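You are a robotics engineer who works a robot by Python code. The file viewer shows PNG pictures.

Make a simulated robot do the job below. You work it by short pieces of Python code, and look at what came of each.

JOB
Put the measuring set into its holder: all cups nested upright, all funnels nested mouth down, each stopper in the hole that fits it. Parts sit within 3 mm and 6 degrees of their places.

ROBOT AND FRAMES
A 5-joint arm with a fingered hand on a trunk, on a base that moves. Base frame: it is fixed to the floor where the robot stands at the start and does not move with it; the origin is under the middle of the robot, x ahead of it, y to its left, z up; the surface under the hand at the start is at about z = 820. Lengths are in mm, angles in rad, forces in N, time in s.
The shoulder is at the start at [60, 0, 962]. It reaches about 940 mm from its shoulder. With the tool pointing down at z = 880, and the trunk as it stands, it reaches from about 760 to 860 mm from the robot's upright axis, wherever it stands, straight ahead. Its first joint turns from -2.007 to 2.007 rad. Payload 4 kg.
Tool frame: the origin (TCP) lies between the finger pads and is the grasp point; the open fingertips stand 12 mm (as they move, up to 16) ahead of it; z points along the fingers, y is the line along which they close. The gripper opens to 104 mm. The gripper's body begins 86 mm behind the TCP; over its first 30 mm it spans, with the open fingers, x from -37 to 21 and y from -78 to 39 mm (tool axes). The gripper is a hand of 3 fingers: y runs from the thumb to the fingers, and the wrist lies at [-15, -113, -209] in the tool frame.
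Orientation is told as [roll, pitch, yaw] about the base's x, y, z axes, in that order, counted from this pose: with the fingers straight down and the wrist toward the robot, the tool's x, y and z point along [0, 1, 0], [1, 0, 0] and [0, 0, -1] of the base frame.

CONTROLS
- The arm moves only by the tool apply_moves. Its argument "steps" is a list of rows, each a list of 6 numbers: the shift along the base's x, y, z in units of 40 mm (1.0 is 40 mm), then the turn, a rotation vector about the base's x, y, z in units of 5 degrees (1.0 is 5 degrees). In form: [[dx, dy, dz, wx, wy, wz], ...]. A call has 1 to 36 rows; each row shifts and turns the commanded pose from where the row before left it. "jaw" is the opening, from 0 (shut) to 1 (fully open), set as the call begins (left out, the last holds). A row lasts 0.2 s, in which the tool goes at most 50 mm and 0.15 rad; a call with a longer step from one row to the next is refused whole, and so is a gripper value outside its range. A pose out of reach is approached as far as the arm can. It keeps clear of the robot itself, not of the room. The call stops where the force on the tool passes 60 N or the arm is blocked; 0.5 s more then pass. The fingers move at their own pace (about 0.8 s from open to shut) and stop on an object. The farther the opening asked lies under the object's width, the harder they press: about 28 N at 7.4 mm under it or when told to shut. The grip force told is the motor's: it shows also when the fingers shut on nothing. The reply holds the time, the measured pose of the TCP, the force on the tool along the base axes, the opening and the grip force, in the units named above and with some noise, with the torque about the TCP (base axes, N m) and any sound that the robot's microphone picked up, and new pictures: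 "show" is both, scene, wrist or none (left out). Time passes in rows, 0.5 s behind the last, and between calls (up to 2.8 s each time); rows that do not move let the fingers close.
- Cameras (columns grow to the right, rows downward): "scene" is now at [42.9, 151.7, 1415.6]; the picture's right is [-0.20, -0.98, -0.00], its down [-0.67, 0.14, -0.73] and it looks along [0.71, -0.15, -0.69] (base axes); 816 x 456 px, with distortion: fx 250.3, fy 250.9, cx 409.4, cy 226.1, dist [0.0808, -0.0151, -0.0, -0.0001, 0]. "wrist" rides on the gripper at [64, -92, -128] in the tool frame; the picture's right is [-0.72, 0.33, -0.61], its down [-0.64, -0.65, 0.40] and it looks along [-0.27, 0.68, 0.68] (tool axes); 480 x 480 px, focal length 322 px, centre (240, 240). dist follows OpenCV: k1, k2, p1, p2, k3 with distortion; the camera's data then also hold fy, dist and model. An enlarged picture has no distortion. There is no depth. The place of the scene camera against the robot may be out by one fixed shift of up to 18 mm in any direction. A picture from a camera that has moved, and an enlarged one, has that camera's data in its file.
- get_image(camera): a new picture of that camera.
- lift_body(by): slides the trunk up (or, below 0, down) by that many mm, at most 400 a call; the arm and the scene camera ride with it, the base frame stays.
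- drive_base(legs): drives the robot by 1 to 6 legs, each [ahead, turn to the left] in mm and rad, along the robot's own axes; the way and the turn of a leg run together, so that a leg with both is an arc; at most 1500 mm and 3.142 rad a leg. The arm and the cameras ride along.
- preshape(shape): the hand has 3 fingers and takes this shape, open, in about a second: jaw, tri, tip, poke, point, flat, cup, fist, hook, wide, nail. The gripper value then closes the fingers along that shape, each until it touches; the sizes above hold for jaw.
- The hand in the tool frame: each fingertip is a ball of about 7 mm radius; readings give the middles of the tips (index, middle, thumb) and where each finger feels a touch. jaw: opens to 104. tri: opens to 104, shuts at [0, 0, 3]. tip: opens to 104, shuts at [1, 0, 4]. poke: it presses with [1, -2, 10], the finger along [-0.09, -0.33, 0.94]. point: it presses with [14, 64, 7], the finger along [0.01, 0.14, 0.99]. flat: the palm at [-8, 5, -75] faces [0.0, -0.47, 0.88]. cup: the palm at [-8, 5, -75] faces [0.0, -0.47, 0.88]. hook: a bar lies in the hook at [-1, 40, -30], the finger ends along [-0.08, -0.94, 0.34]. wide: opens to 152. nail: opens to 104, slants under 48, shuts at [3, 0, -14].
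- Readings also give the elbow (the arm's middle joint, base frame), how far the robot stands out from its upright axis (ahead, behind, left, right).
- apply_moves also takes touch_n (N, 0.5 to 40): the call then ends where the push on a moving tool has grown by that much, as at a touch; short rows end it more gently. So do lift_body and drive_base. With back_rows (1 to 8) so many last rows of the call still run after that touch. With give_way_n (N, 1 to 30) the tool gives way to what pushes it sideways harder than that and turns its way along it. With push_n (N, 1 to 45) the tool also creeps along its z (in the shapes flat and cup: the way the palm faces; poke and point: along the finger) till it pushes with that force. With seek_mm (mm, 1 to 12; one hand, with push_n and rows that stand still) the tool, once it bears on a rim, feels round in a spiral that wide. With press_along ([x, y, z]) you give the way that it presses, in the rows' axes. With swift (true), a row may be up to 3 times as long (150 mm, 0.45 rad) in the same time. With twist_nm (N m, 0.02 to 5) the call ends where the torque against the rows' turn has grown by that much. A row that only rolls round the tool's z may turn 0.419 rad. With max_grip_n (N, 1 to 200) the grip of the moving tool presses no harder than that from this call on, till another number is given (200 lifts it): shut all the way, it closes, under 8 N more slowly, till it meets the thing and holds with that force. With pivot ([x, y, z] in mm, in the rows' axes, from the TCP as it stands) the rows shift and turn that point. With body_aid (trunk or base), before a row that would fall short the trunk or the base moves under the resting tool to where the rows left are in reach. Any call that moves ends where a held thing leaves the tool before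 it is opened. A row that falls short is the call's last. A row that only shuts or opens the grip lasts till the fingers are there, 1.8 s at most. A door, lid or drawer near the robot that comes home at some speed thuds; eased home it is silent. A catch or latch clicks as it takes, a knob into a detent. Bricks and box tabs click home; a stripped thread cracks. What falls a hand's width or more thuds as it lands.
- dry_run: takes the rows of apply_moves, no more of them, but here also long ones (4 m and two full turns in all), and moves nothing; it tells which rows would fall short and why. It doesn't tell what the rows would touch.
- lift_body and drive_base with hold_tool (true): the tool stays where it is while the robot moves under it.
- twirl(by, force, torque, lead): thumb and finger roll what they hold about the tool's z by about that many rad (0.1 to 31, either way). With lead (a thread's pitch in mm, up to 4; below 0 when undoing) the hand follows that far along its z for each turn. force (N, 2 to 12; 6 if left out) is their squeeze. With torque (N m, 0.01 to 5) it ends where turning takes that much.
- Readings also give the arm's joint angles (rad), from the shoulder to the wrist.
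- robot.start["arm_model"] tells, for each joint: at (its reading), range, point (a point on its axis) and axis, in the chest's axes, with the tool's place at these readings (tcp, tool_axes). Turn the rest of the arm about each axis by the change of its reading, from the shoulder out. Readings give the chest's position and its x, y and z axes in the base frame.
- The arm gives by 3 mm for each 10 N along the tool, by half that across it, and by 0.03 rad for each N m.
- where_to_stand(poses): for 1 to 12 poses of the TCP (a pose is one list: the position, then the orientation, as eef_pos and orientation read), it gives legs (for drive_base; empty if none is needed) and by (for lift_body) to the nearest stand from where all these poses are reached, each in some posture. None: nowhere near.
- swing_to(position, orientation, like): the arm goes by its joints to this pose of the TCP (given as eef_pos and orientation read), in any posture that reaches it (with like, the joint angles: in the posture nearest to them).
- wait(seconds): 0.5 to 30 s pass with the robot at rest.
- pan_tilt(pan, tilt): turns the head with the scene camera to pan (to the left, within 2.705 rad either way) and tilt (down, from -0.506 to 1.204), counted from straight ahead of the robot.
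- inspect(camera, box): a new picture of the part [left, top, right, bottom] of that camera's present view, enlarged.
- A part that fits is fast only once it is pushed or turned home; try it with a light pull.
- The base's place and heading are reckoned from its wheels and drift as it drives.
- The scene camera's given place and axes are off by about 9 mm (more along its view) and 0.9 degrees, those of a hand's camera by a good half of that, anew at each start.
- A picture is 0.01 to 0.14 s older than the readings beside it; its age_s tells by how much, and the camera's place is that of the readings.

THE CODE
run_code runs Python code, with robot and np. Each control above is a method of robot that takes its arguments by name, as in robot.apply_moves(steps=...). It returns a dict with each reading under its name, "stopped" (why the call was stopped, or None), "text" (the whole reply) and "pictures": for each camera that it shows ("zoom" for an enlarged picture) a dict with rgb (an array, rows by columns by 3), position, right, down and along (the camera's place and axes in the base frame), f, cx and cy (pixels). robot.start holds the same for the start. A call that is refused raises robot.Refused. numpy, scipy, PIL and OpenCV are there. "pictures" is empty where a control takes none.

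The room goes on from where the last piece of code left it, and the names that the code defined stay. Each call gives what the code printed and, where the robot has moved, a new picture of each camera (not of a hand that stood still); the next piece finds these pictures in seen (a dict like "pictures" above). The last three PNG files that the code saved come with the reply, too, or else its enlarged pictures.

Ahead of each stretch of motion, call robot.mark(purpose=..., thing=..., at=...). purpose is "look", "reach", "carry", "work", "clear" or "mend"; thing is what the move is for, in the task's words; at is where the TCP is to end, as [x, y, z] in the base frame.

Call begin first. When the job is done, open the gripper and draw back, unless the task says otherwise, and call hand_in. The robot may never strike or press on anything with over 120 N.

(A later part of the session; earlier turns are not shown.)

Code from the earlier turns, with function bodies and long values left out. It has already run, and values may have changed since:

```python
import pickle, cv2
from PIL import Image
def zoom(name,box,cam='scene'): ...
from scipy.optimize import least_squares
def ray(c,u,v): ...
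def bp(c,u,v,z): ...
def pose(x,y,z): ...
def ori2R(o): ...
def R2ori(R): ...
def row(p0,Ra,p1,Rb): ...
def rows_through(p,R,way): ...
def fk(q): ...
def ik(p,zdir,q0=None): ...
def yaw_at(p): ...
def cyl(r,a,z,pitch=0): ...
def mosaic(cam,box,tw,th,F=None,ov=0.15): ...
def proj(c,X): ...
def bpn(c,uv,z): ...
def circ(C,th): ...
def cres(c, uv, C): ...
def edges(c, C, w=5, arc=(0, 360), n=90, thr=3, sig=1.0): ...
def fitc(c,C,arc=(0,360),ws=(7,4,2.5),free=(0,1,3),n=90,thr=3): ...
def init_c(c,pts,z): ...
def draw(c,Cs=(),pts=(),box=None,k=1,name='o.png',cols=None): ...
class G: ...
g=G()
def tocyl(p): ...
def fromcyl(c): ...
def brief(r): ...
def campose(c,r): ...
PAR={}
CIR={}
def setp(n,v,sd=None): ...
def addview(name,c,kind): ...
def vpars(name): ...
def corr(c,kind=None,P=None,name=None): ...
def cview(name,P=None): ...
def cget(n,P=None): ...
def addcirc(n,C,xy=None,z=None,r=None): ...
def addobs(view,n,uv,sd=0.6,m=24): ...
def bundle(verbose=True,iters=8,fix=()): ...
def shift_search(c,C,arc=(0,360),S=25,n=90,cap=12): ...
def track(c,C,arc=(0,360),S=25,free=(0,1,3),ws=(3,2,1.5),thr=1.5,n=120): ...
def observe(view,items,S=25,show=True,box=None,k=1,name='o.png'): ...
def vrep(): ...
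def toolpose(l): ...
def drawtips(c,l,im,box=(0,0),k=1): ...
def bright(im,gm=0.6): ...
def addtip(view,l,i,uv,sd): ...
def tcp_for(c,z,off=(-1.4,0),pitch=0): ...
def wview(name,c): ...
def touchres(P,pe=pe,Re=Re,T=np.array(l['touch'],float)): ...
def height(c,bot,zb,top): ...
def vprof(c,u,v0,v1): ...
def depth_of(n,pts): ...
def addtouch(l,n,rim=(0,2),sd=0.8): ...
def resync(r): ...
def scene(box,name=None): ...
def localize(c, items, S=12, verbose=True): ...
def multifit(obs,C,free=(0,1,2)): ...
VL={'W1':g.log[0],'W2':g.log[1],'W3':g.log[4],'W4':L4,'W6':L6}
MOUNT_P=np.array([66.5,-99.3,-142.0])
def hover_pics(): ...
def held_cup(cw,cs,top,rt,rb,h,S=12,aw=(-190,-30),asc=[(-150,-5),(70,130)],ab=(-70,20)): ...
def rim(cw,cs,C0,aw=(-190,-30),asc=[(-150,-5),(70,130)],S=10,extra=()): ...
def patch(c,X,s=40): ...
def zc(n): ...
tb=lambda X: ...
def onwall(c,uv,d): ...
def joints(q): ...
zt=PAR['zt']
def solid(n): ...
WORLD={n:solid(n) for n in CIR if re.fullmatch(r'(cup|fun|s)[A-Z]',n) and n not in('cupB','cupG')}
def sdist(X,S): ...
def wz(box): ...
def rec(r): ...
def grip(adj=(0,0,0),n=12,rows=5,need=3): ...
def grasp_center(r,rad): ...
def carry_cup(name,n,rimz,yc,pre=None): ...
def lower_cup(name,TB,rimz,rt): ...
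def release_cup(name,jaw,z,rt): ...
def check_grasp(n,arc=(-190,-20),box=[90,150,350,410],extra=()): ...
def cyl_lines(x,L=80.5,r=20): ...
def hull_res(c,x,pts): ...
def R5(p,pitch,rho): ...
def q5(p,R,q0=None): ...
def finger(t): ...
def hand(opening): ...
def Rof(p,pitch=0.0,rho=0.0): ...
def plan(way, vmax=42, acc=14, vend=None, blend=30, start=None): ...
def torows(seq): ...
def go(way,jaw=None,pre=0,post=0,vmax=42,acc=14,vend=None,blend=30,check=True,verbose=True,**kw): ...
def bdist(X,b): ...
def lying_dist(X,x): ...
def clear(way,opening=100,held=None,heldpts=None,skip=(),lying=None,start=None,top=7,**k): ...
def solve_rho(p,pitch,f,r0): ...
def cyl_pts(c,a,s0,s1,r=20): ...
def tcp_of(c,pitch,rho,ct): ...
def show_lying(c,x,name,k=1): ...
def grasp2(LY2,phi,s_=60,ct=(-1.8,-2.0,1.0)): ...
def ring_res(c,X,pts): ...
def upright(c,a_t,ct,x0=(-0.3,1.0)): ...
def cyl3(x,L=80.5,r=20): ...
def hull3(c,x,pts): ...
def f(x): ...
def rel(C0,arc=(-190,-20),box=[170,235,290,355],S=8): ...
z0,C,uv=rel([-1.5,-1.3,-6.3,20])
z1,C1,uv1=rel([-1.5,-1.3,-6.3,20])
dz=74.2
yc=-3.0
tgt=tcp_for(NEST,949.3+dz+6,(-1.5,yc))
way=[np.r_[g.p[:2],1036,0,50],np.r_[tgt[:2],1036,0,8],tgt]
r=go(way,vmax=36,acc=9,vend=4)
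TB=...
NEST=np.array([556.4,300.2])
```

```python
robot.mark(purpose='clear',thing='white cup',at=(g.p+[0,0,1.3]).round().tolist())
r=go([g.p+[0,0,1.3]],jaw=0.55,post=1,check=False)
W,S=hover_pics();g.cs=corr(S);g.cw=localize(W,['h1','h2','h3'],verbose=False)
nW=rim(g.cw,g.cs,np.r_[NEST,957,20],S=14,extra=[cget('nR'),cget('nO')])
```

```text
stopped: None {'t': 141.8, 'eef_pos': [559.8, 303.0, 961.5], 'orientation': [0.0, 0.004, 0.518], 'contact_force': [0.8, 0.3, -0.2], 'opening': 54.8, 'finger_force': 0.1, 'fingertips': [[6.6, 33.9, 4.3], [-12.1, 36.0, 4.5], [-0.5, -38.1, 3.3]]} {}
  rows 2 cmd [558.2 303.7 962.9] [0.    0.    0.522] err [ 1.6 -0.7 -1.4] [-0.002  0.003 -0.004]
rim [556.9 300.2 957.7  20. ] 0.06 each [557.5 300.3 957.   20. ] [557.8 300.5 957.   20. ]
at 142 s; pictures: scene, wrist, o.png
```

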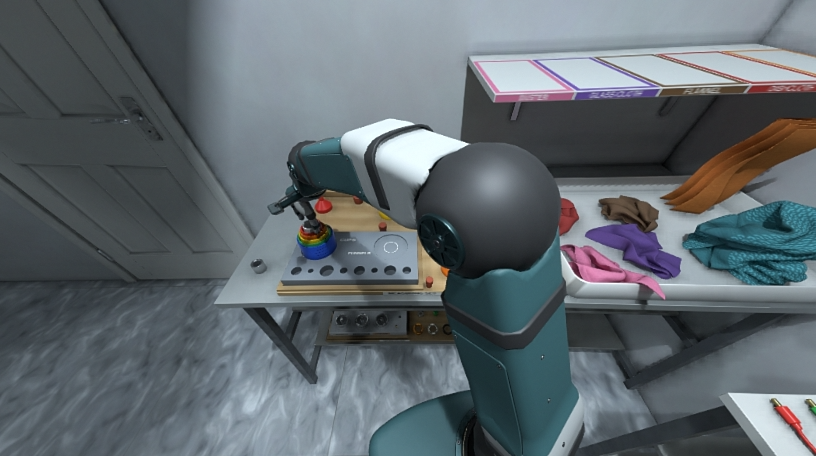

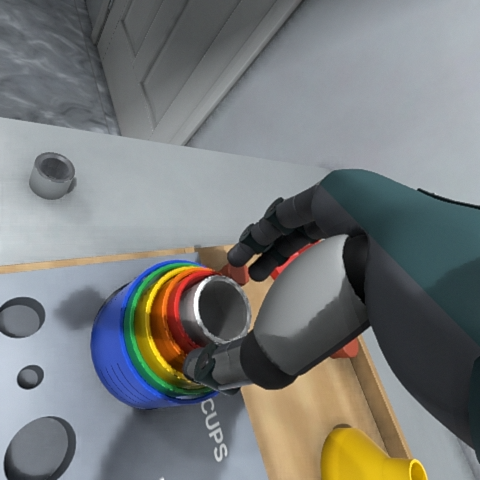

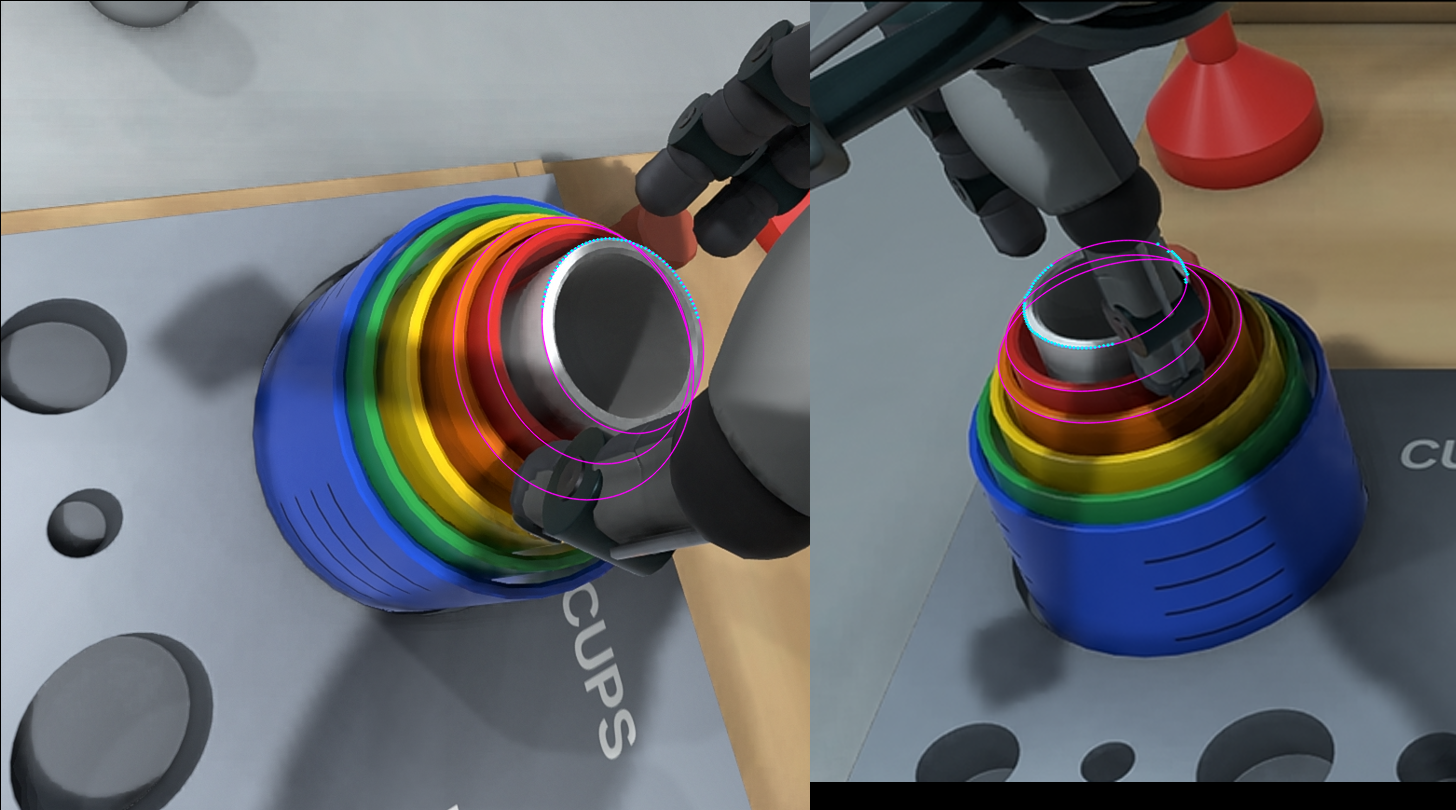

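```python
WORLD['nest']['prof']+=[(949.3,20),(957.7,20)];addcirc('nW',nW,r='cupW.r')
C=cget('funW');print(C)
tgt=tcp_for(C,922,(1,0))
way=[np.r_[g.p[:2],988,0,22],np.r_[fromcyl([tocyl(tgt)[0]-15,tocyl(tgt)[1]+0.12,962]),0,50],tgt]
clear(way,56,vmax=42,acc=11)
robot.mark(purpose='reach',thing='white funnel',at=[round(tgt[0]),round(tgt[1]),889])
r=go(way,vmax=42,acc=11,vend=5)
r=robot.preshape(shape='tip');rec(r);brief(r)
z=corr(wz([90,170,350,430]));draw(z,[cget('funW'),cget('funWb')],k=1.6);
```

```text
[ 609.19566229 -162.50432028  897.14444246    4.51065752]
clearance {'tip/nest': 4.7, 'tip/funG': 22.3, 'tip/funW': 30.3, 'tip/funY': 46.8, 'tip/sD': 65.3, 'tip/tray': 69.6, 'wrist/shelf': 71.2} rows 16 joint margin [1.43 0.54 0.77 1.43 3.  ]
stopped: None {'t': 145.7, 'eef_pos': [609.9, -164.7, 920.9], 'orientation': [0.0, -0.001, -0.316], 'contact_force': [-0.5, -1.2, 0.4], 'opening': 56.8, 'finger_force': 0.1, 'fingertips': [[5.7, 36.1, 2.9], [-11.1, 36.1, 4.0], [0.0, -35.7, 2.4]]} {}
  rows 17 cmd [ 608.9 -163.5  922. ] [ 0.     0.    -0.315] err [ 1.  -1.2 -1.1] [-0.    -0.001 -0.001]
stopped: None {'t': 146.6, 'eef_pos': [609.7, -164.3, 921.2], 'orientation': [0.0, -0.001, -0.316], 'contact_force': [-0.1, 0.5, 0.5], 'opening': 103.3, 'finger_force': 0.1, 'fingertips': [[0.6, 58.7, 3.2], [-9.0, -3.4, -44.9], [0.6, -59.0, 2.1]]} {}
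at 147 s; pictures: scene, wrist, o.png
```

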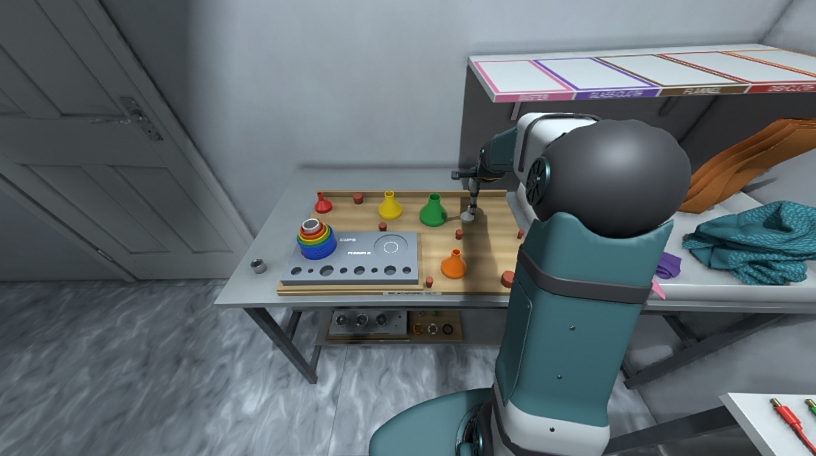

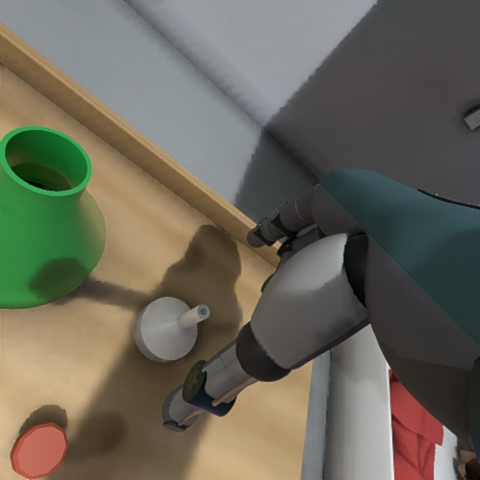

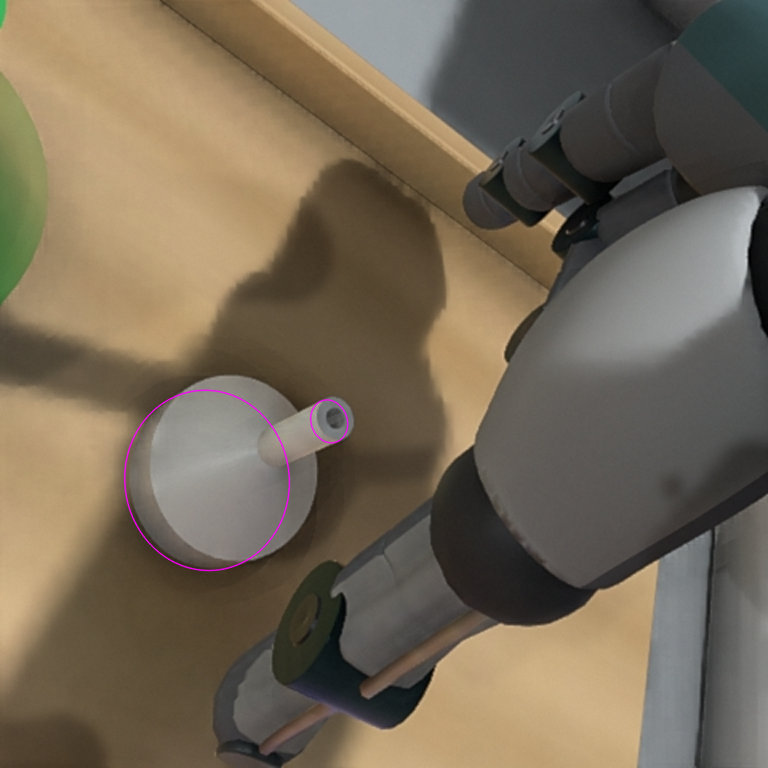

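```python
MOUNT_R=np.mean([ori2R(l['orientation']).T@np.c_[cview(v)['right'],cview(v)['down'],cview(v)['along']] for v,l in VL.items()],0);u_,_,v_=np.linalg.svd(MOUNT_R);MOUNT_R=u_@v_
def toolcam(c):
    # the same picture with the camera placed by the TCP reading and the fixed mount
    l=g.log[-1];pe,Re=np.array(l['eef_pos']),ori2R(l['orientation']);B=Re@MOUNT_R;d=dict(c);d.update(position=pe+Re@MOUNT_P,right=B[:,0],down=B[:,1],along=B[:,2]);return d
def intool(X): l=g.log[-1];return ori2R(l['orientation']).T@(np.array(X[:3])-l['eef_pos'])
def tips_on(c,im,k=1):
    l=g.log[-1];pe,Re=np.array(l['eef_pos']),ori2R(l['orientation'])
    for t in np.array(l['fingertips'])@Re.T+pe:
        u,v=(proj(c,t)[0]+.5)*k-.5;d=(t-c['position'])@c['along'];cv2.circle(im,(int(u*16),int(v*16)),int(16*k*c['f']*6/d),(0,255,255),1,cv2.LINE_AA,4)
    return im
def look_at(C,arc=(0,360),box=[150,215,310,375],S=14,more=(),k=1.7,name='o.png'):
    z=wz(box);ct=toolcam(z);Cm=np.array(C,float)
    D,uv,e=track(ct,Cm,arc,S,free=(0,1));cc=corr(z);D2,_=multifit([(cc,uv)],Cm,free=(0,1))
    print('  in tool: seen',intool(D).round(1),'map',intool(Cm).round(1),'| world seen',D2.round(1),'map',Cm.round(1),round(e,2))
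    im=tips_on(ct,draw(ct,[D,*[np.r_[np.array(m[:2])+D[:2]-Cm[:2],m[2:]] for m in more]],[uv],k=k,name=None),k);Image.fromarray(im).save(name);return intool(D)
t=look_at(cget('funW'),box=[120,230,280,390])
C=cget('funW');tgt=np.r_[g.p[:2]+(g.R@(t-[0.7,-0.5,0]))[:2],890.0]
robot.mark(purpose='reach',thing='white funnel',at=tgt.round().tolist())
r=go([tgt],jaw=0.28,vmax=14,acc=7,vend=3,post=1)
t=look_at(cget('funW'),more=[cget('funWb')])
```

```text
in tool: seen [ 2.1 -1.1 24.1] map [ 1.6 -1.1 24.1] | world seen [ 610.2 -163.9  897.1    4.5] map [ 609.2 -162.5  897.1    4.5] 0.27
stopped: None {'t': 148.3, 'eef_pos': [608.1, -162.5, 890.9], 'orientation': [0.002, -0.001, -0.314], 'contact_force': [0.3, -0.4, 0.1], 'opening': 30.5, 'finger_force': 0.2, 'fingertips': [[-0.6, 19.9, 3.8], [-8.8, -3.8, -47.7], [0.1, -22.7, 2.1]]} {}
  rows 6 cmd [ 608.7 -161.9  890. ] [ 0.     0.    -0.312] err [-0.6 -0.6  0.9] [ 0.002 -0.002 -0.002]
  in tool: seen [ 0.3  1.2 -6.2] map [ 0.3  1.  -6.2] | world seen [ 609.2 -163.7  897.1    4.5] map [ 609.2 -162.5  897.1    4.5] 0.17
at 148 s; pictures: scene, wrist, o.png
```

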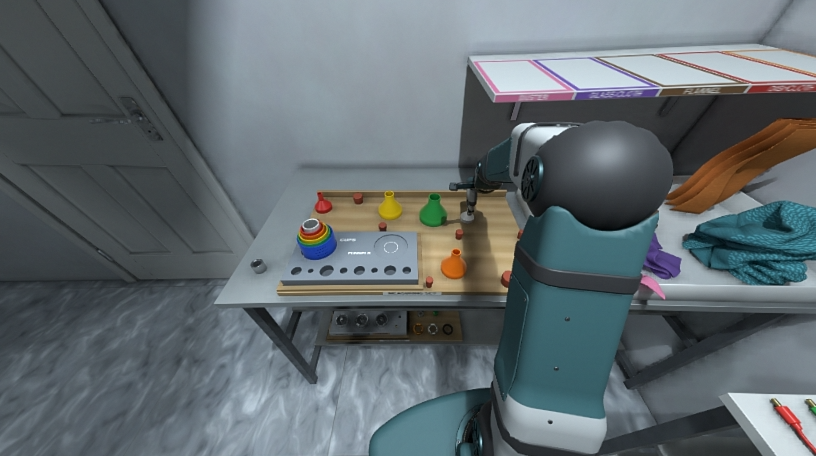

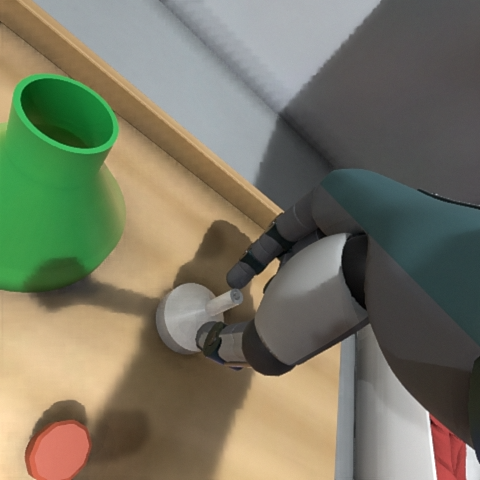

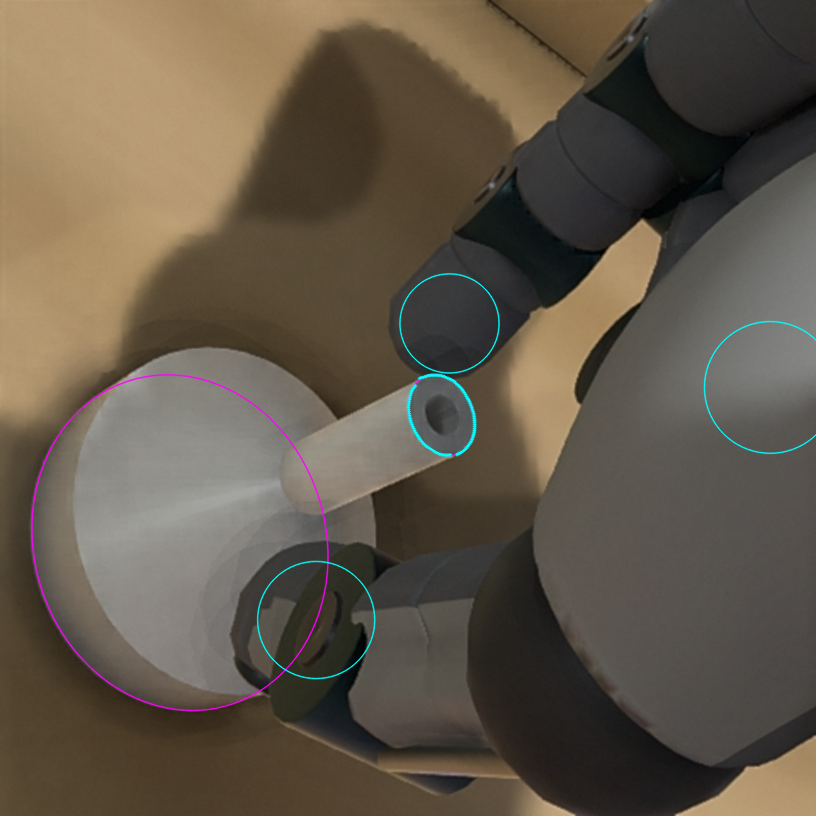

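```python
r=grip(n=4,need=2,rows=4)
t=look_at(cget('funW'),arc=(-170,60),more=[cget('funWb')],S=20)
```

```text
stopped: None {'t': 150.5, 'eef_pos': [608.1, -162.6, 891.2], 'orientation': [0.002, -0.001, -0.314], 'contact_force': [-0.3, 0.6, 0.3], 'opening': 0.0, 'finger_force': 2.9, 'fingertips': [[2.3, 2.8, 3.9], [-8.6, -3.9, -52.9], [-1.0, -16.1, 3.3]]} {'mean force': [0.01, -0.03, 0.35], 'touch': [[2.6, -2.1, 3.9], None, [0.4, -11.3, 3.7]]}
  rows 5 cmd [ 608.7 -161.9  890. ] [ 0.     0.    -0.312] err [-0.6 -0.7  1.2] [ 0.002 -0.002 -0.002]
  in tool: seen [ 4.8  2.4 -5.9] map [ 0.4  1.  -5.9] | world seen [ 611.7 -160.   897.1    4.5] map [ 609.2 -162.5  897.1    4.5] 0.49
at 151 s; pictures: scene, wrist, o.png
```

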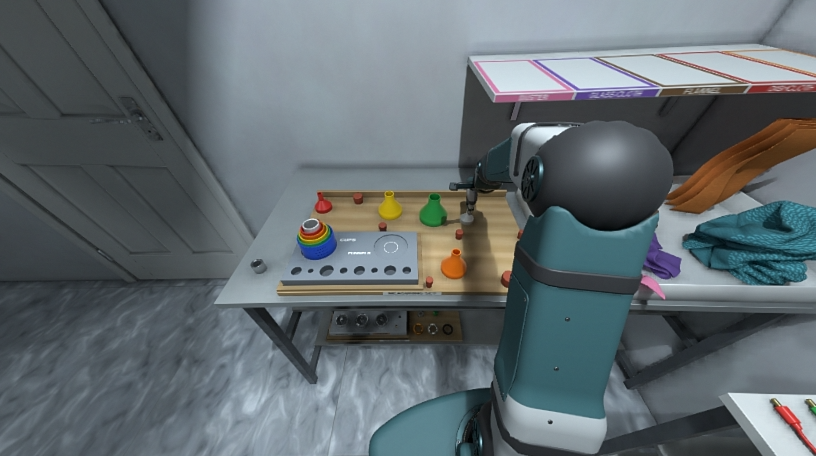

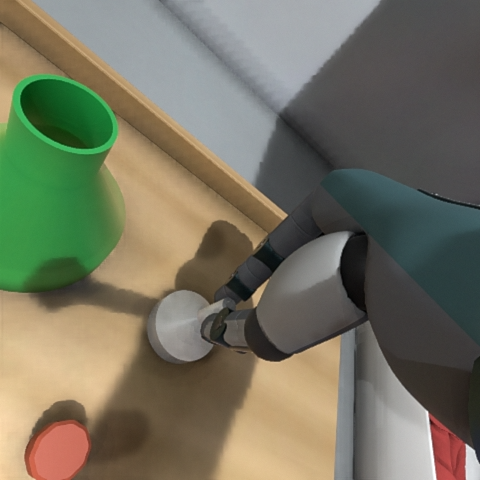

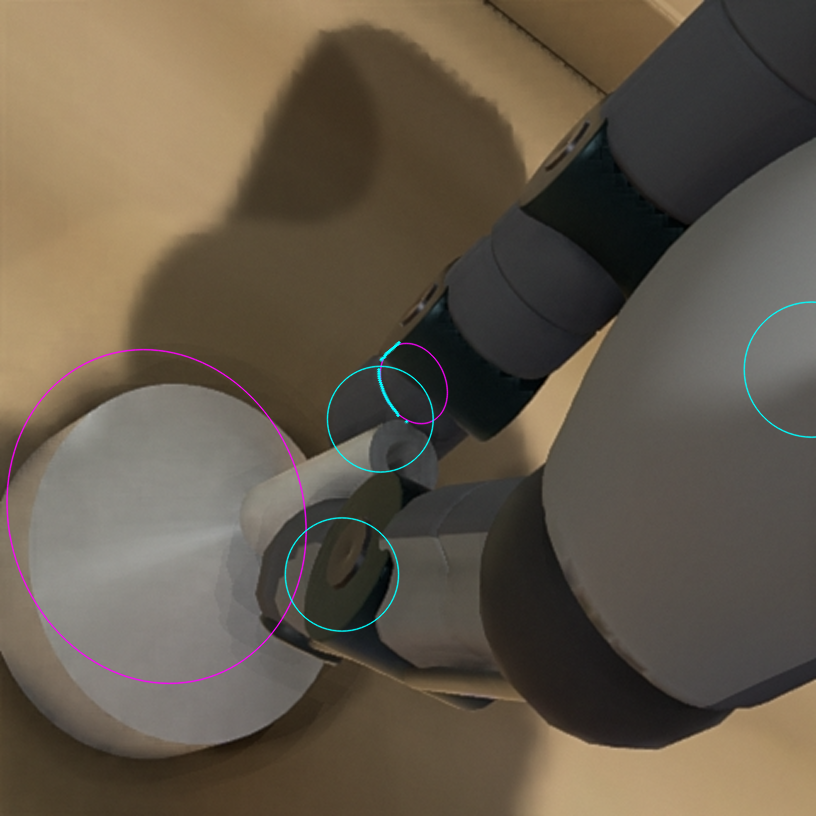

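```python
z0=wz([140,250,280,390])
robot.mark(purpose='carry',thing='white funnel',at=(g.p+[0,0,7]).round().tolist())
r=go([g.p+[0,0,7]],vmax=6,acc=4,post=4)
z1=wz([140,250,280,390])
Image.fromarray(np.hstack([bright(z0['rgb']),bright(z1['rgb'])])).save('o.png')
```

```text
stopped: None {'t': 152.0, 'eef_pos': [609.3, -162.0, 896.2], 'orientation': [0.002, -0.001, -0.314], 'contact_force': [0.1, -1.2, -0.7], 'opening': 0.0, 'finger_force': 2.4, 'fingertips': [[2.3, 2.8, 3.9], [-8.6, -3.9, -52.9], [-1.0, -16.1, 3.3]]} {'mean force': [-0.16, 0.14, 0.03], 'touch': [[2.7, -2.5, 4.3], None, [1.0, -10.9, 3.6]]}
  rows 7 cmd [ 608.7 -161.9  897. ] [ 0.     0.    -0.312] err [ 0.6 -0.1 -0.8] [ 0.002 -0.002 -0.002]
at 152 s; pictures: scene, wrist, o.png
```

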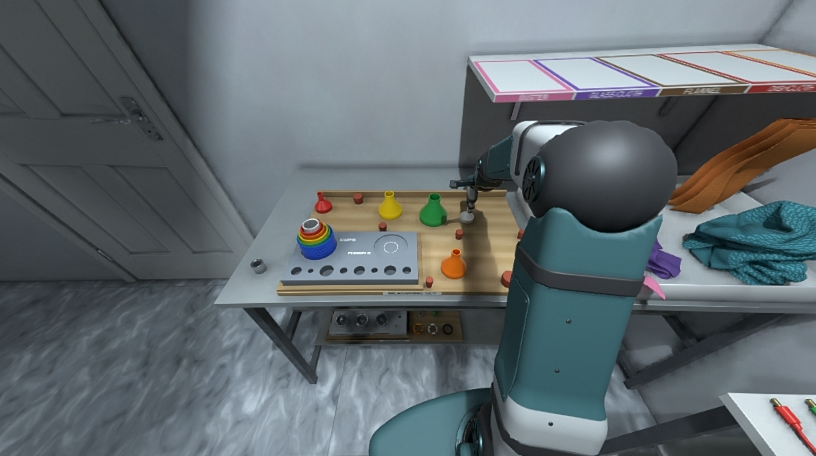

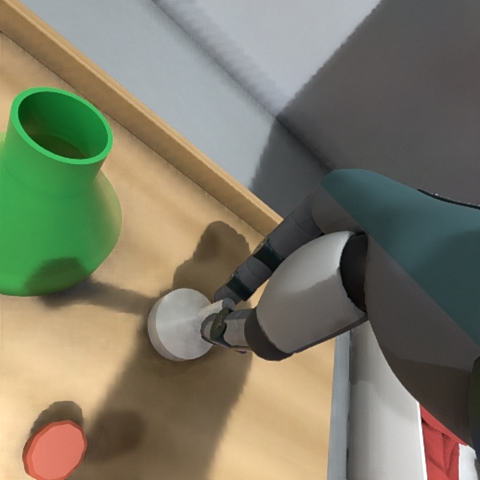

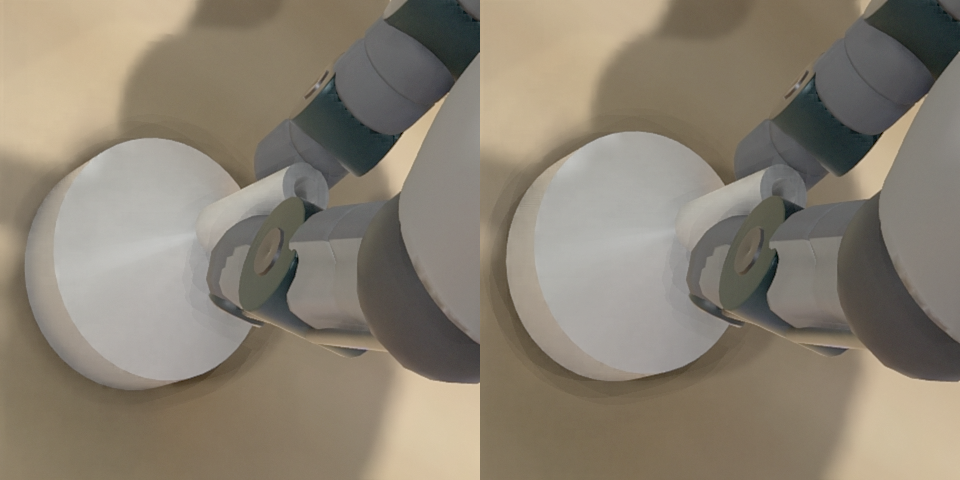

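```python
WORLD.pop('funW');FC=cget('hF')[:2].copy();ZF=PAR['zh']-4.4;print(FC,ZF)
def fun_pts(h,rb,rs,base):
    th=np.linspace(0,6.283,24);return np.concatenate([np.array(base)+np.c_[r_*np.cos(th),r_*np.sin(th),np.full(24,-d)] for d,r_ in((0,rb),(0,rb*.6),(12,rb),((h-12)/2,(rb+rs)/2),(h-24,rs))])
BT=np.array([1.7,-5.2,49.6]);HPT=fun_pts(55.6,22.1,4.5,BT)
tgt=tcp_for(FC,ZF+49.6+6,BT[:2]);tgt[:2]+=[-0.2,1.0];c=tocyl(g.p)
way=[np.r_[g.p[:2]+[-4,0],932,0,22],np.r_[fromcyl([505,-0.17,934]),0,50],np.r_[tgt[:2],933,0,9],tgt]
m=clear(way,10,heldpts=HPT,vmax=34,acc=9)
robot.mark(purpose='carry',thing='white funnel',at=[round(tgt[0]),round(tgt[1]),round(ZF+49.6)])
r=go(way,vmax=34,acc=9,vend=4)
def fun_pics():
    w=mosaic('wrist',[0,190,300,480],160,160,F=900);s=scene([330,205,464,279]);return w,s
W,S=fun_pics();cw=corr(W);cs=corr(S)
pe,Re=np.array(r['eef_pos']),ori2R(r['orientation']);B0=np.r_[pe+Re@BT,22.1];T0=np.r_[pe+Re@[1.5,-6.7,-6],4.5]
draw(cw,[B0,T0,cget('hF'),cget('h7'),cget('h6'),cget('h5'),cget('sC')],name='o.png');draw(cs,[B0,T0,cget('hF')],name='o2.png',k=1.5);
```

```text
[515.15046567 104.62483175] 866.227417298891
clearance {'held/holder': 1.6, 'held/tray': 5.8, 'held/sD': 14.4, 'held/strip': 21.7, 'held/funG': 27.5, 'finger/funG': 37.6, 'tip/holder': 40.4} rows 14 joint margin [1.64 0.32 0.42 1.59 3.  ]
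stopped: stopped in row 11: the held thing left the tool; the commanded pose is now the measured one {'t': 154.5, 'eef_pos': [546.2, 18.8, 933.5], 'orientation': [-0.009, -0.001, 0.018], 'contact_force': [-0.8, 0.8, -0.3], 'opening': 0.0, 'finger_force': 4.0, 'fingertips': [[1.8, 0.5, 2.7], [-8.8, -3.5, -54.7], [0.1, -8.7, 2.7]]} {}
  rows 14 cmd [546.2  18.8 933.5] [-0.009 -0.001  0.018] err [0. 0. 0.] [0. 0. 0.]
at 154 s; pictures: scene, wrist, o.png, o2.png
```

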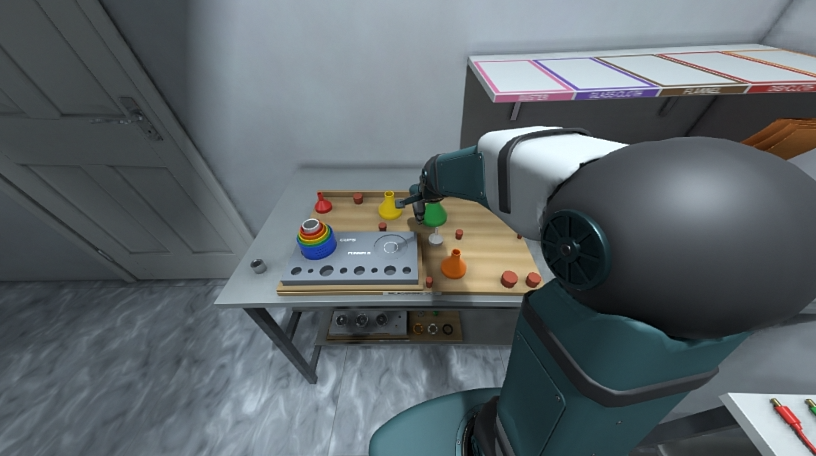

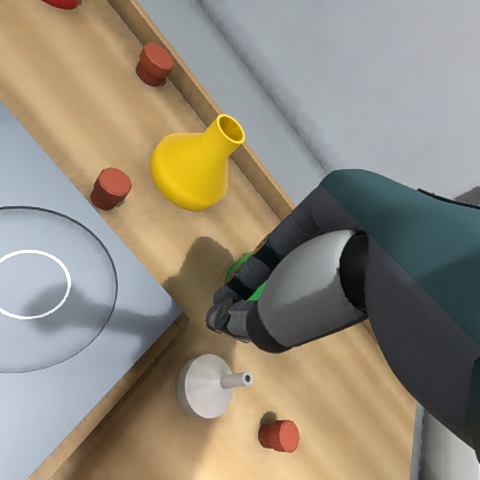

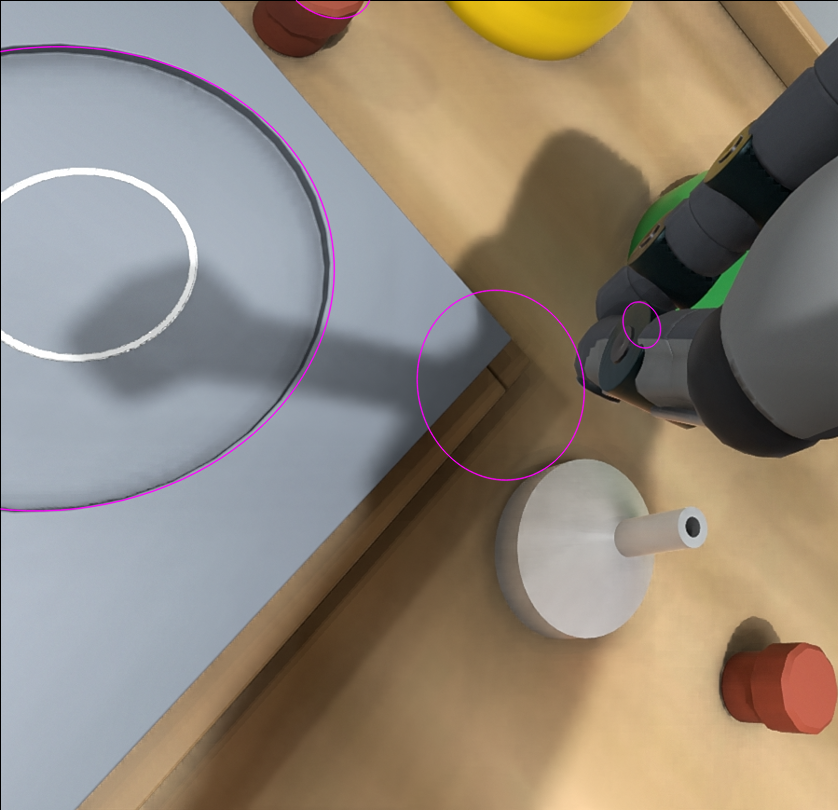

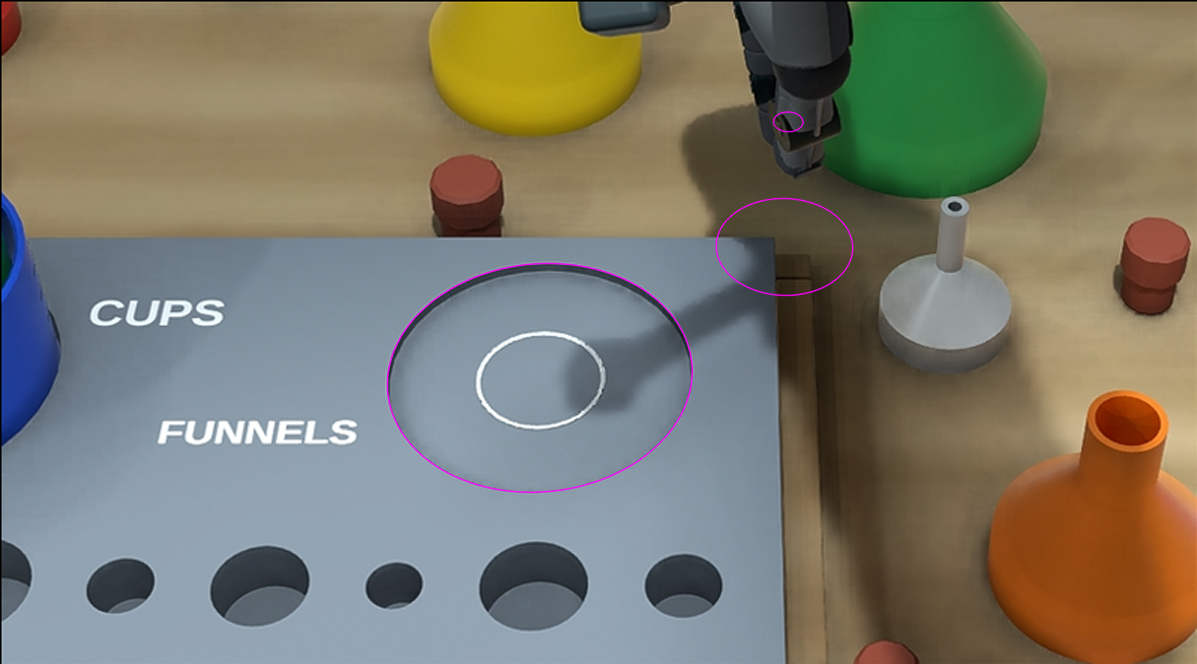

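```python
W15=mosaic('wrist',[0,80,330,480],140,140,F=900);wview('W15',W15);S15=scene([370,205,504,285],'S15')
cs=cview('S15');cw=cview('W15')
u,v=proj(corr(S),cget('hF')[:3])[0]
X=bpn(corr(S),np.array([955,206])/1.5,cget('funW')[2])[0];print(X)
addcirc('funW2',np.r_[X,4.5],z='funW.z',r='funW.r');addcirc('funW2b',np.r_[X[:2],zt,22.1],xy='funW2',z='zt',r='funWb.r')
addcirc('ring',np.r_[FC,ZF,20.5],xy='hF')
observe('W15',['funW2','funW2b','sD','sC','funY','funYb',('hF',(60,300))],S=10,name='o.png')
observe('S15',['funW2','funW2b','sD','funO','hF'],S=6,name='o2.png',k=1.4)
CIR.pop('ring');bundle(verbose=False);vrep()
for n in('funW2','hF','sD','sC','funO','funY','funG','funR'): print(n,cget(n).round(1))
Cr,uv,e=track(cview('W15'),np.r_[FC,ZF,21.6],(60,300),3);print('ring',Cr.round(1),e)
Cr,uv,e=track(cview('S15'),np.r_[FC,ZF,21.6],(0,360),3);print('ring',Cr.round(1),e)
```

```text
[534.13849508 -34.67729502 897.14444246]
  funW2 [-0.2  0.4  0.   0. ] 120 0.07
  funW2b [-0.4  0.6  0.  -0. ] 43 0.14
  sD [-0.6 -0.1  0.   0.1] 113 0.37
  sC [-0.3  1.   0.   0. ] 116 0.44
  funY [0.2 0.9 0.  0. ] 120 0.07
  funYb [-0.1  0.8  0.   0.2] 46 0.08
  hF [-0.7  1.1  0.   0.1] 55 0.24
  funW2 [ 0.2  0.2  0.  -0.1] 120 0.09
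  funW2b [-0.1  0.2  0.  -0.1] 46 0.14
  sD [-0.2  0.1  0.   0. ] 113 0.23
  funO [-0.2  0.1  0.  -0. ] 113 0.12
  hF [-0.1  0.1  0.   0. ] 120 0.14
W1 [-0.1   0.96  0.21] [-0.0009 -0.     -0.0009]
W2 [-0.95 -0.38 -0.61] [ 0.0007 -0.0013 -0.0002]
W3 [ 0.94  0.24 -0.78] [-0.0004  0.0007 -0.002 ]
W4 [ 0.22 -0.21  0.06] [ 0.0006 -0.001  -0.0005]
W6 [0.29 0.33 0.33] [-0.0014  0.0001 -0.0005]
W8 [-0.13 -1.11 -0.52] [0.0011 0.0005 0.0009]
W10 [-0.31 -0.49 -0.73] [-0.0007 -0.0006 -0.    ]
W11 [-0.19 -0.02  0.68] [-0.0001  0.0014  0.0022]
W15 [0.35 0.63 1.27] [ 0.0011 -0.      0.001 ]
funW2 [534.4 -34.6 897.    4.5]
hF [515.  104.7 870.8  47.8]
sD [ 531.8 -106.2  869.5   10.7]
sC [608.9 116.1 869.5  12.2]
funO [425.8 -52.7 912.   11.5]
funY [695.7  79.6 919.5  15. ]
funG [639.7 -55.3 927.   18.5]
funR [763.3 300.8 904.5   8. ]
ring [515.6 104.7 866.2  20.5] 0.13926388935221393
ring [516.3 104.6 866.2  20.4] 0.12205583136985809
at 154 s; pictures: o.png, o2.png
```

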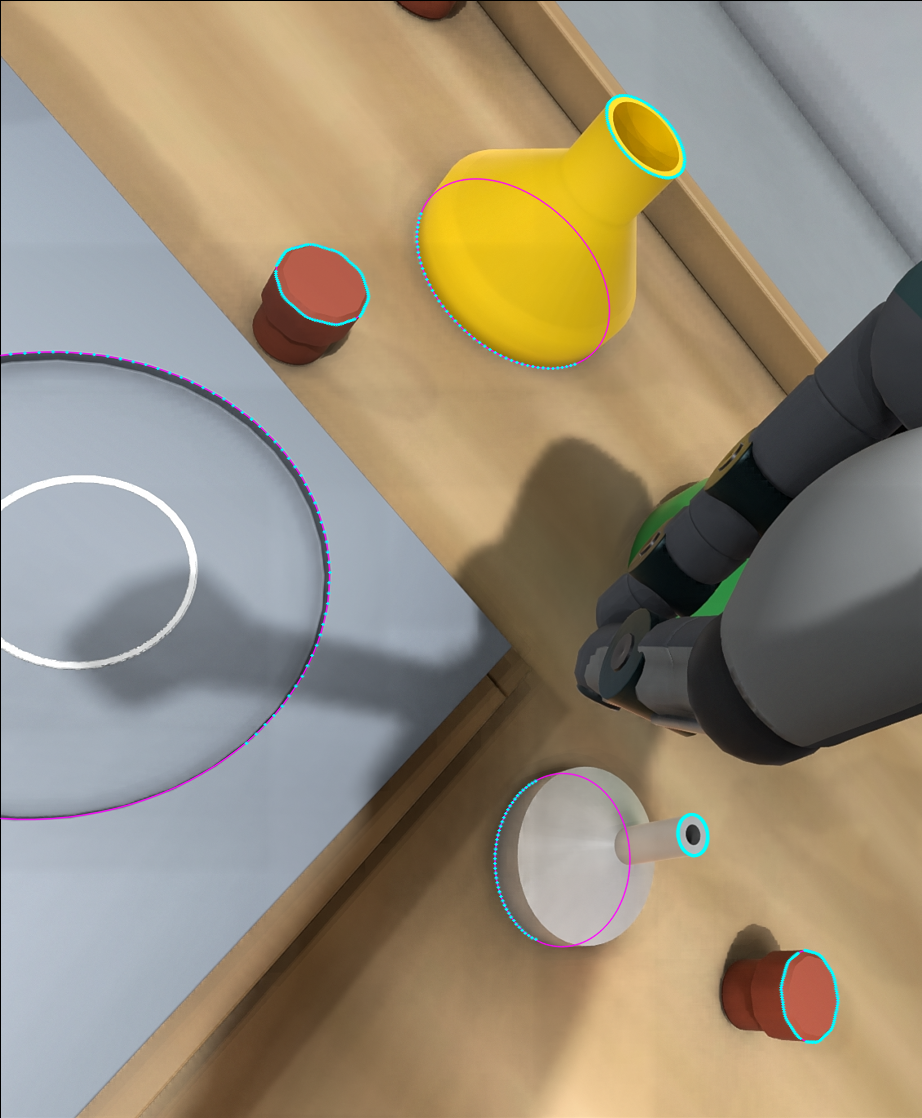

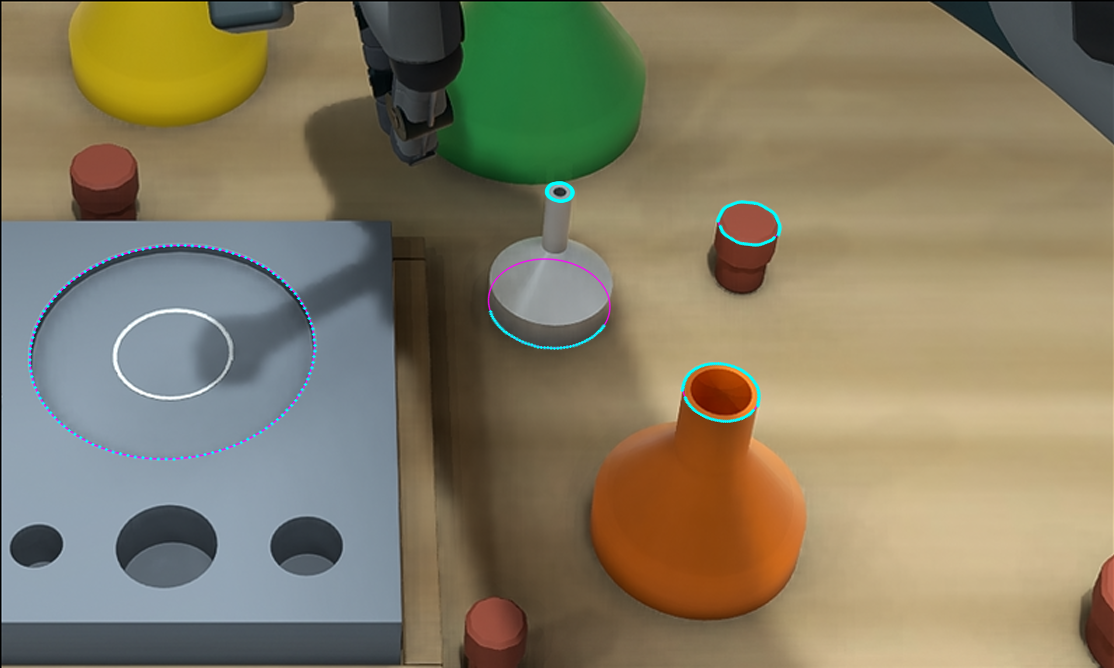

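```python
cs=cview('S15');C=cget('funW2b')
pts=np.array([(490,283),(510,312),(555,324),(595,312)])/1.4
s=least_squares(lambda z:cres(cs,pts,np.r_[C[:2],z[0],C[3]]),[zt+10]);print('white skirt',s.x-zt,s.fun)
Cs,uv,e=fitc(cview('W15'),np.r_[C[:2],s.x[0],C[3]],(-170,150),ws=(4,2,1.5),free=(2,3),thr=1);print(Cs-[0,0,zt,0],e)
c6=cview('W6');C=cget('funRb');Cs,uv,e=fitc(c6,np.r_[C[:2],zt+12,C[3]],(-80,80),ws=(8,4,2),free=(2,),thr=0.5);print('red skirt',Cs-[0,0,zt,0],e)
# spout lengths
for n,v,uvp in(('funW2','S15',np.array([555,253])/1.4),('funR','M0',(312,196)),('funO','M0',(1108,546)),('funY','M0',(714,203)),('funG','M0',(981,222))):
    C=cget(n);s=least_squares(lambda z:cres(cview(v),np.array([uvp],float),np.r_[C[:2],z[0],C[3]]),[C[2]-22]);print(n,'spout length',(C[2]-s.x[0]).round(1),'h',(C[2]-zt).round(1))
# stopper profile
c=cview('M0')
for n,hb,bb in(('sG',(1412,694),(1415,711)),('sF',(951,699),(950,715)),('sD',(1130,413),(1128,429))):
    C=cget(n);s=least_squares(lambda z:cres(c,np.array([hb],float),np.r_[C[:2],z[0],C[3]]),[C[2]-12]);Cb,uv,e=fitc(c,np.r_[C[:2],zt,C[3]-2],(-70,70),ws=(5,3,2),free=(3,),n=200);print(n,'head r',C[3].round(1),'head h',(C[2]-s.x[0]).round(1),'base r',Cb[3].round(1))
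im=draw(cview('W3'),[cget('sD')],box=[140,385,320,565],k=4,name='o.png')
```

```text
white skirt [11.72552427] [ 0.06519692 -0.67084541  0.1968298   0.50126011]
[534.35675556 -34.63013358  11.54040941  21.96991074] 0.1254883034929367
red skirt [763.2596925  300.8467474   13.53884071  27.90290101] 0.14480268858763887
funW2 spout length 25.9 h 55.5
funR spout length 24.2 h 63.0
funO spout length 17.2 h 70.5
funY spout length 22.5 h 78.0
funG spout length 18.7 h 85.5
sG head r 18.1 head h 13.8 base r 16.3
sF head r 9.3 head h 11.8 base r 7.1
sD head r 10.7 head h 13.4 base r 8.6
at 154 s; pictures: o.png
```

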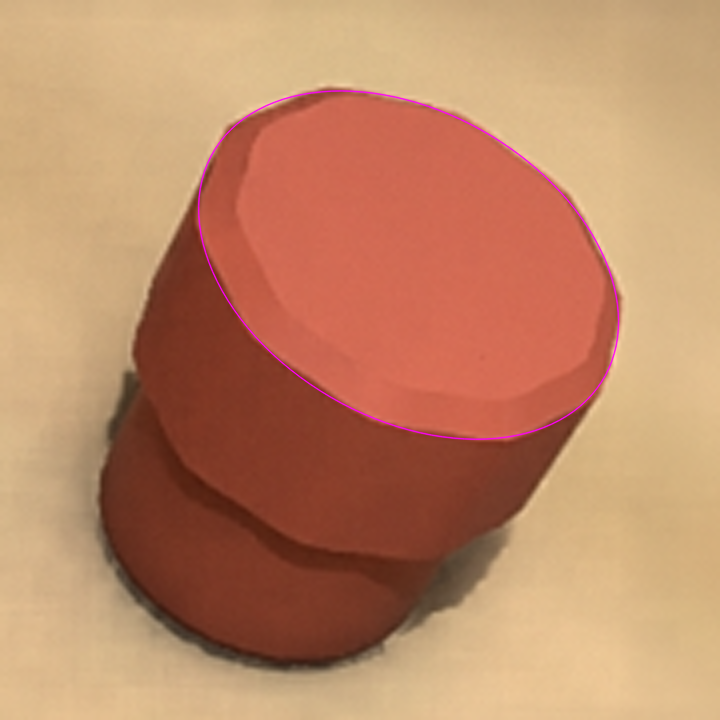

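```python
import inspect as _i
from PIL import Image
a=robot.inspect(camera='scene',box=[250,170,610,380])
Image.fromarray(a['pictures']['zoom']['rgb']).save('/tmp/a.png')
w=robot.get_image(camera='wrist')
Image.fromarray(w['pictures']['wrist']['rgb']).resize((960,960)).save('/tmp/w.png')
print(w['text'])
print(cget('funW2'),cget('funW2b'))
```

```text
taken
[534.35675556 -34.63013358 897.0483158    4.50103442] [534.35675556 -34.63013358 841.23605438  21.99550187]
at 154 s; pictures: a.png, w.png
```

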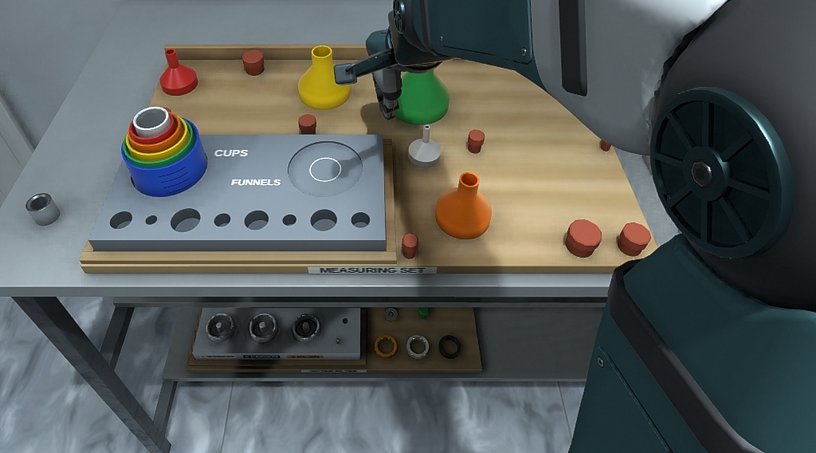

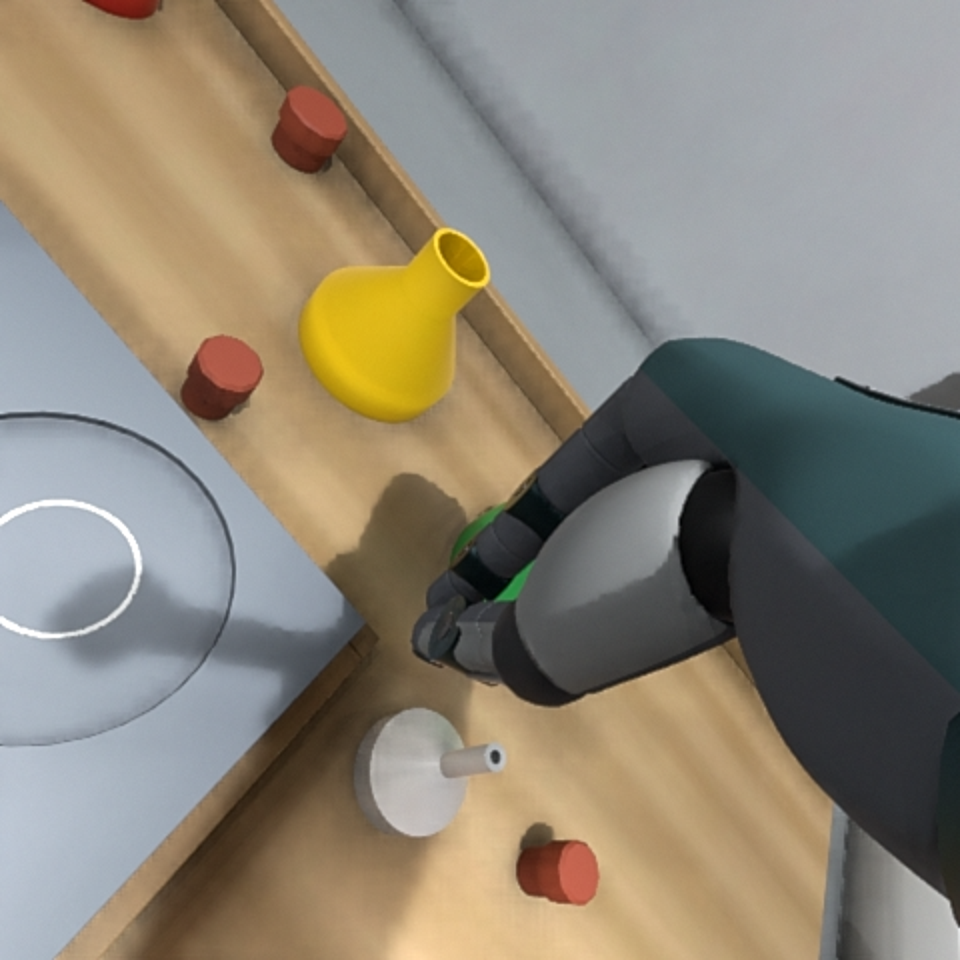

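```python
C=cget('funW2');WORLD['funW2']=solid('funW2')
p=tcp_for(C,zt+12,off=(-1.6,-1.5))
way=[[p[0]+1,p[1]+6,905,0,25],[p[0],p[1],zt+20]]
d=clear(way,62,vmax=30,acc=12)
print(p,d)
```

```text
clearance {'tip/funW2': 7.8, 'tip/tray': 9.2, 'finger/funG': 13.5, 'tip/strip': 28.2, 'thumb/funO': 34.9, 'tip/holder': 42.6, 'tip/sD': 53.7} rows 6 joint margin [1.85 0.36 0.36 1.64 3.  ]
[536.00936812 -33.18830427 853.55321181] 7.845824554193822
at 154 s; pictures: none, as the robot has not moved
```

```python
clear([way[0]],104)
robot.mark(purpose='mend',thing='white funnel (grip anew on its skirt)',at=[float(v) for v in p])
r=robot.preshape(shape='jaw');rec(r);brief(r)
r=go(way,jaw=0.6,vmax=30,acc=12,max_grip_n=5)
o=look_at(cget('funW2b'),arc=(-150,40),box=[130,215,330,415],S=10,more=[cget('funW2')])
```

```text
clearance {'tip/funG': 16.1, 'tip/funO': 41.5, 'tip/funW2': 46.2, 'tip/holder': 51.1, 'tip/tray': 52.6, 'tip/strip': 57.7, 'tip/sD': 77.5} rows 4 joint margin [1.87 0.36 0.41 1.64 3.  ]
stopped: None {'t': 155.4, 'eef_pos': [546.5, 17.5, 932.2], 'orientation': [-0.008, -0.001, 0.016], 'contact_force': [0.0, 0.2, -0.8], 'opening': 94.8, 'finger_force': 0.1, 'fingertips': [[4.3, 56.6, 3.8], [-11.0, 50.1, 5.6], [0.2, -54.8, 2.6]]} {}
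stopped: None {'t': 157.2, 'eef_pos': [537.2, -34.5, 860.3], 'orientation': [0.002, -0.003, -0.106], 'contact_force': [-0.4, -1.1, -1.0], 'opening': 62.9, 'finger_force': 0.1, 'fingertips': [[6.4, 37.8, 4.2], [-10.7, 38.4, 4.2], [-0.6, -39.3, 2.8]]} {}
  rows 6 cmd [536.  -33.2 861.6] [ 0.   0.  -0.1] err [ 1.2 -1.3 -1.3] [ 0.002 -0.003 -0.006]
  in tool: seen [-0.3 -2.5 19.1] map [-0.5 -2.9 19.1] | world seen [535.  -36.6 841.2  22. ] map [534.4 -34.6 841.2  22. ] 0.2
at 157 s; pictures: scene, wrist, o.png
```

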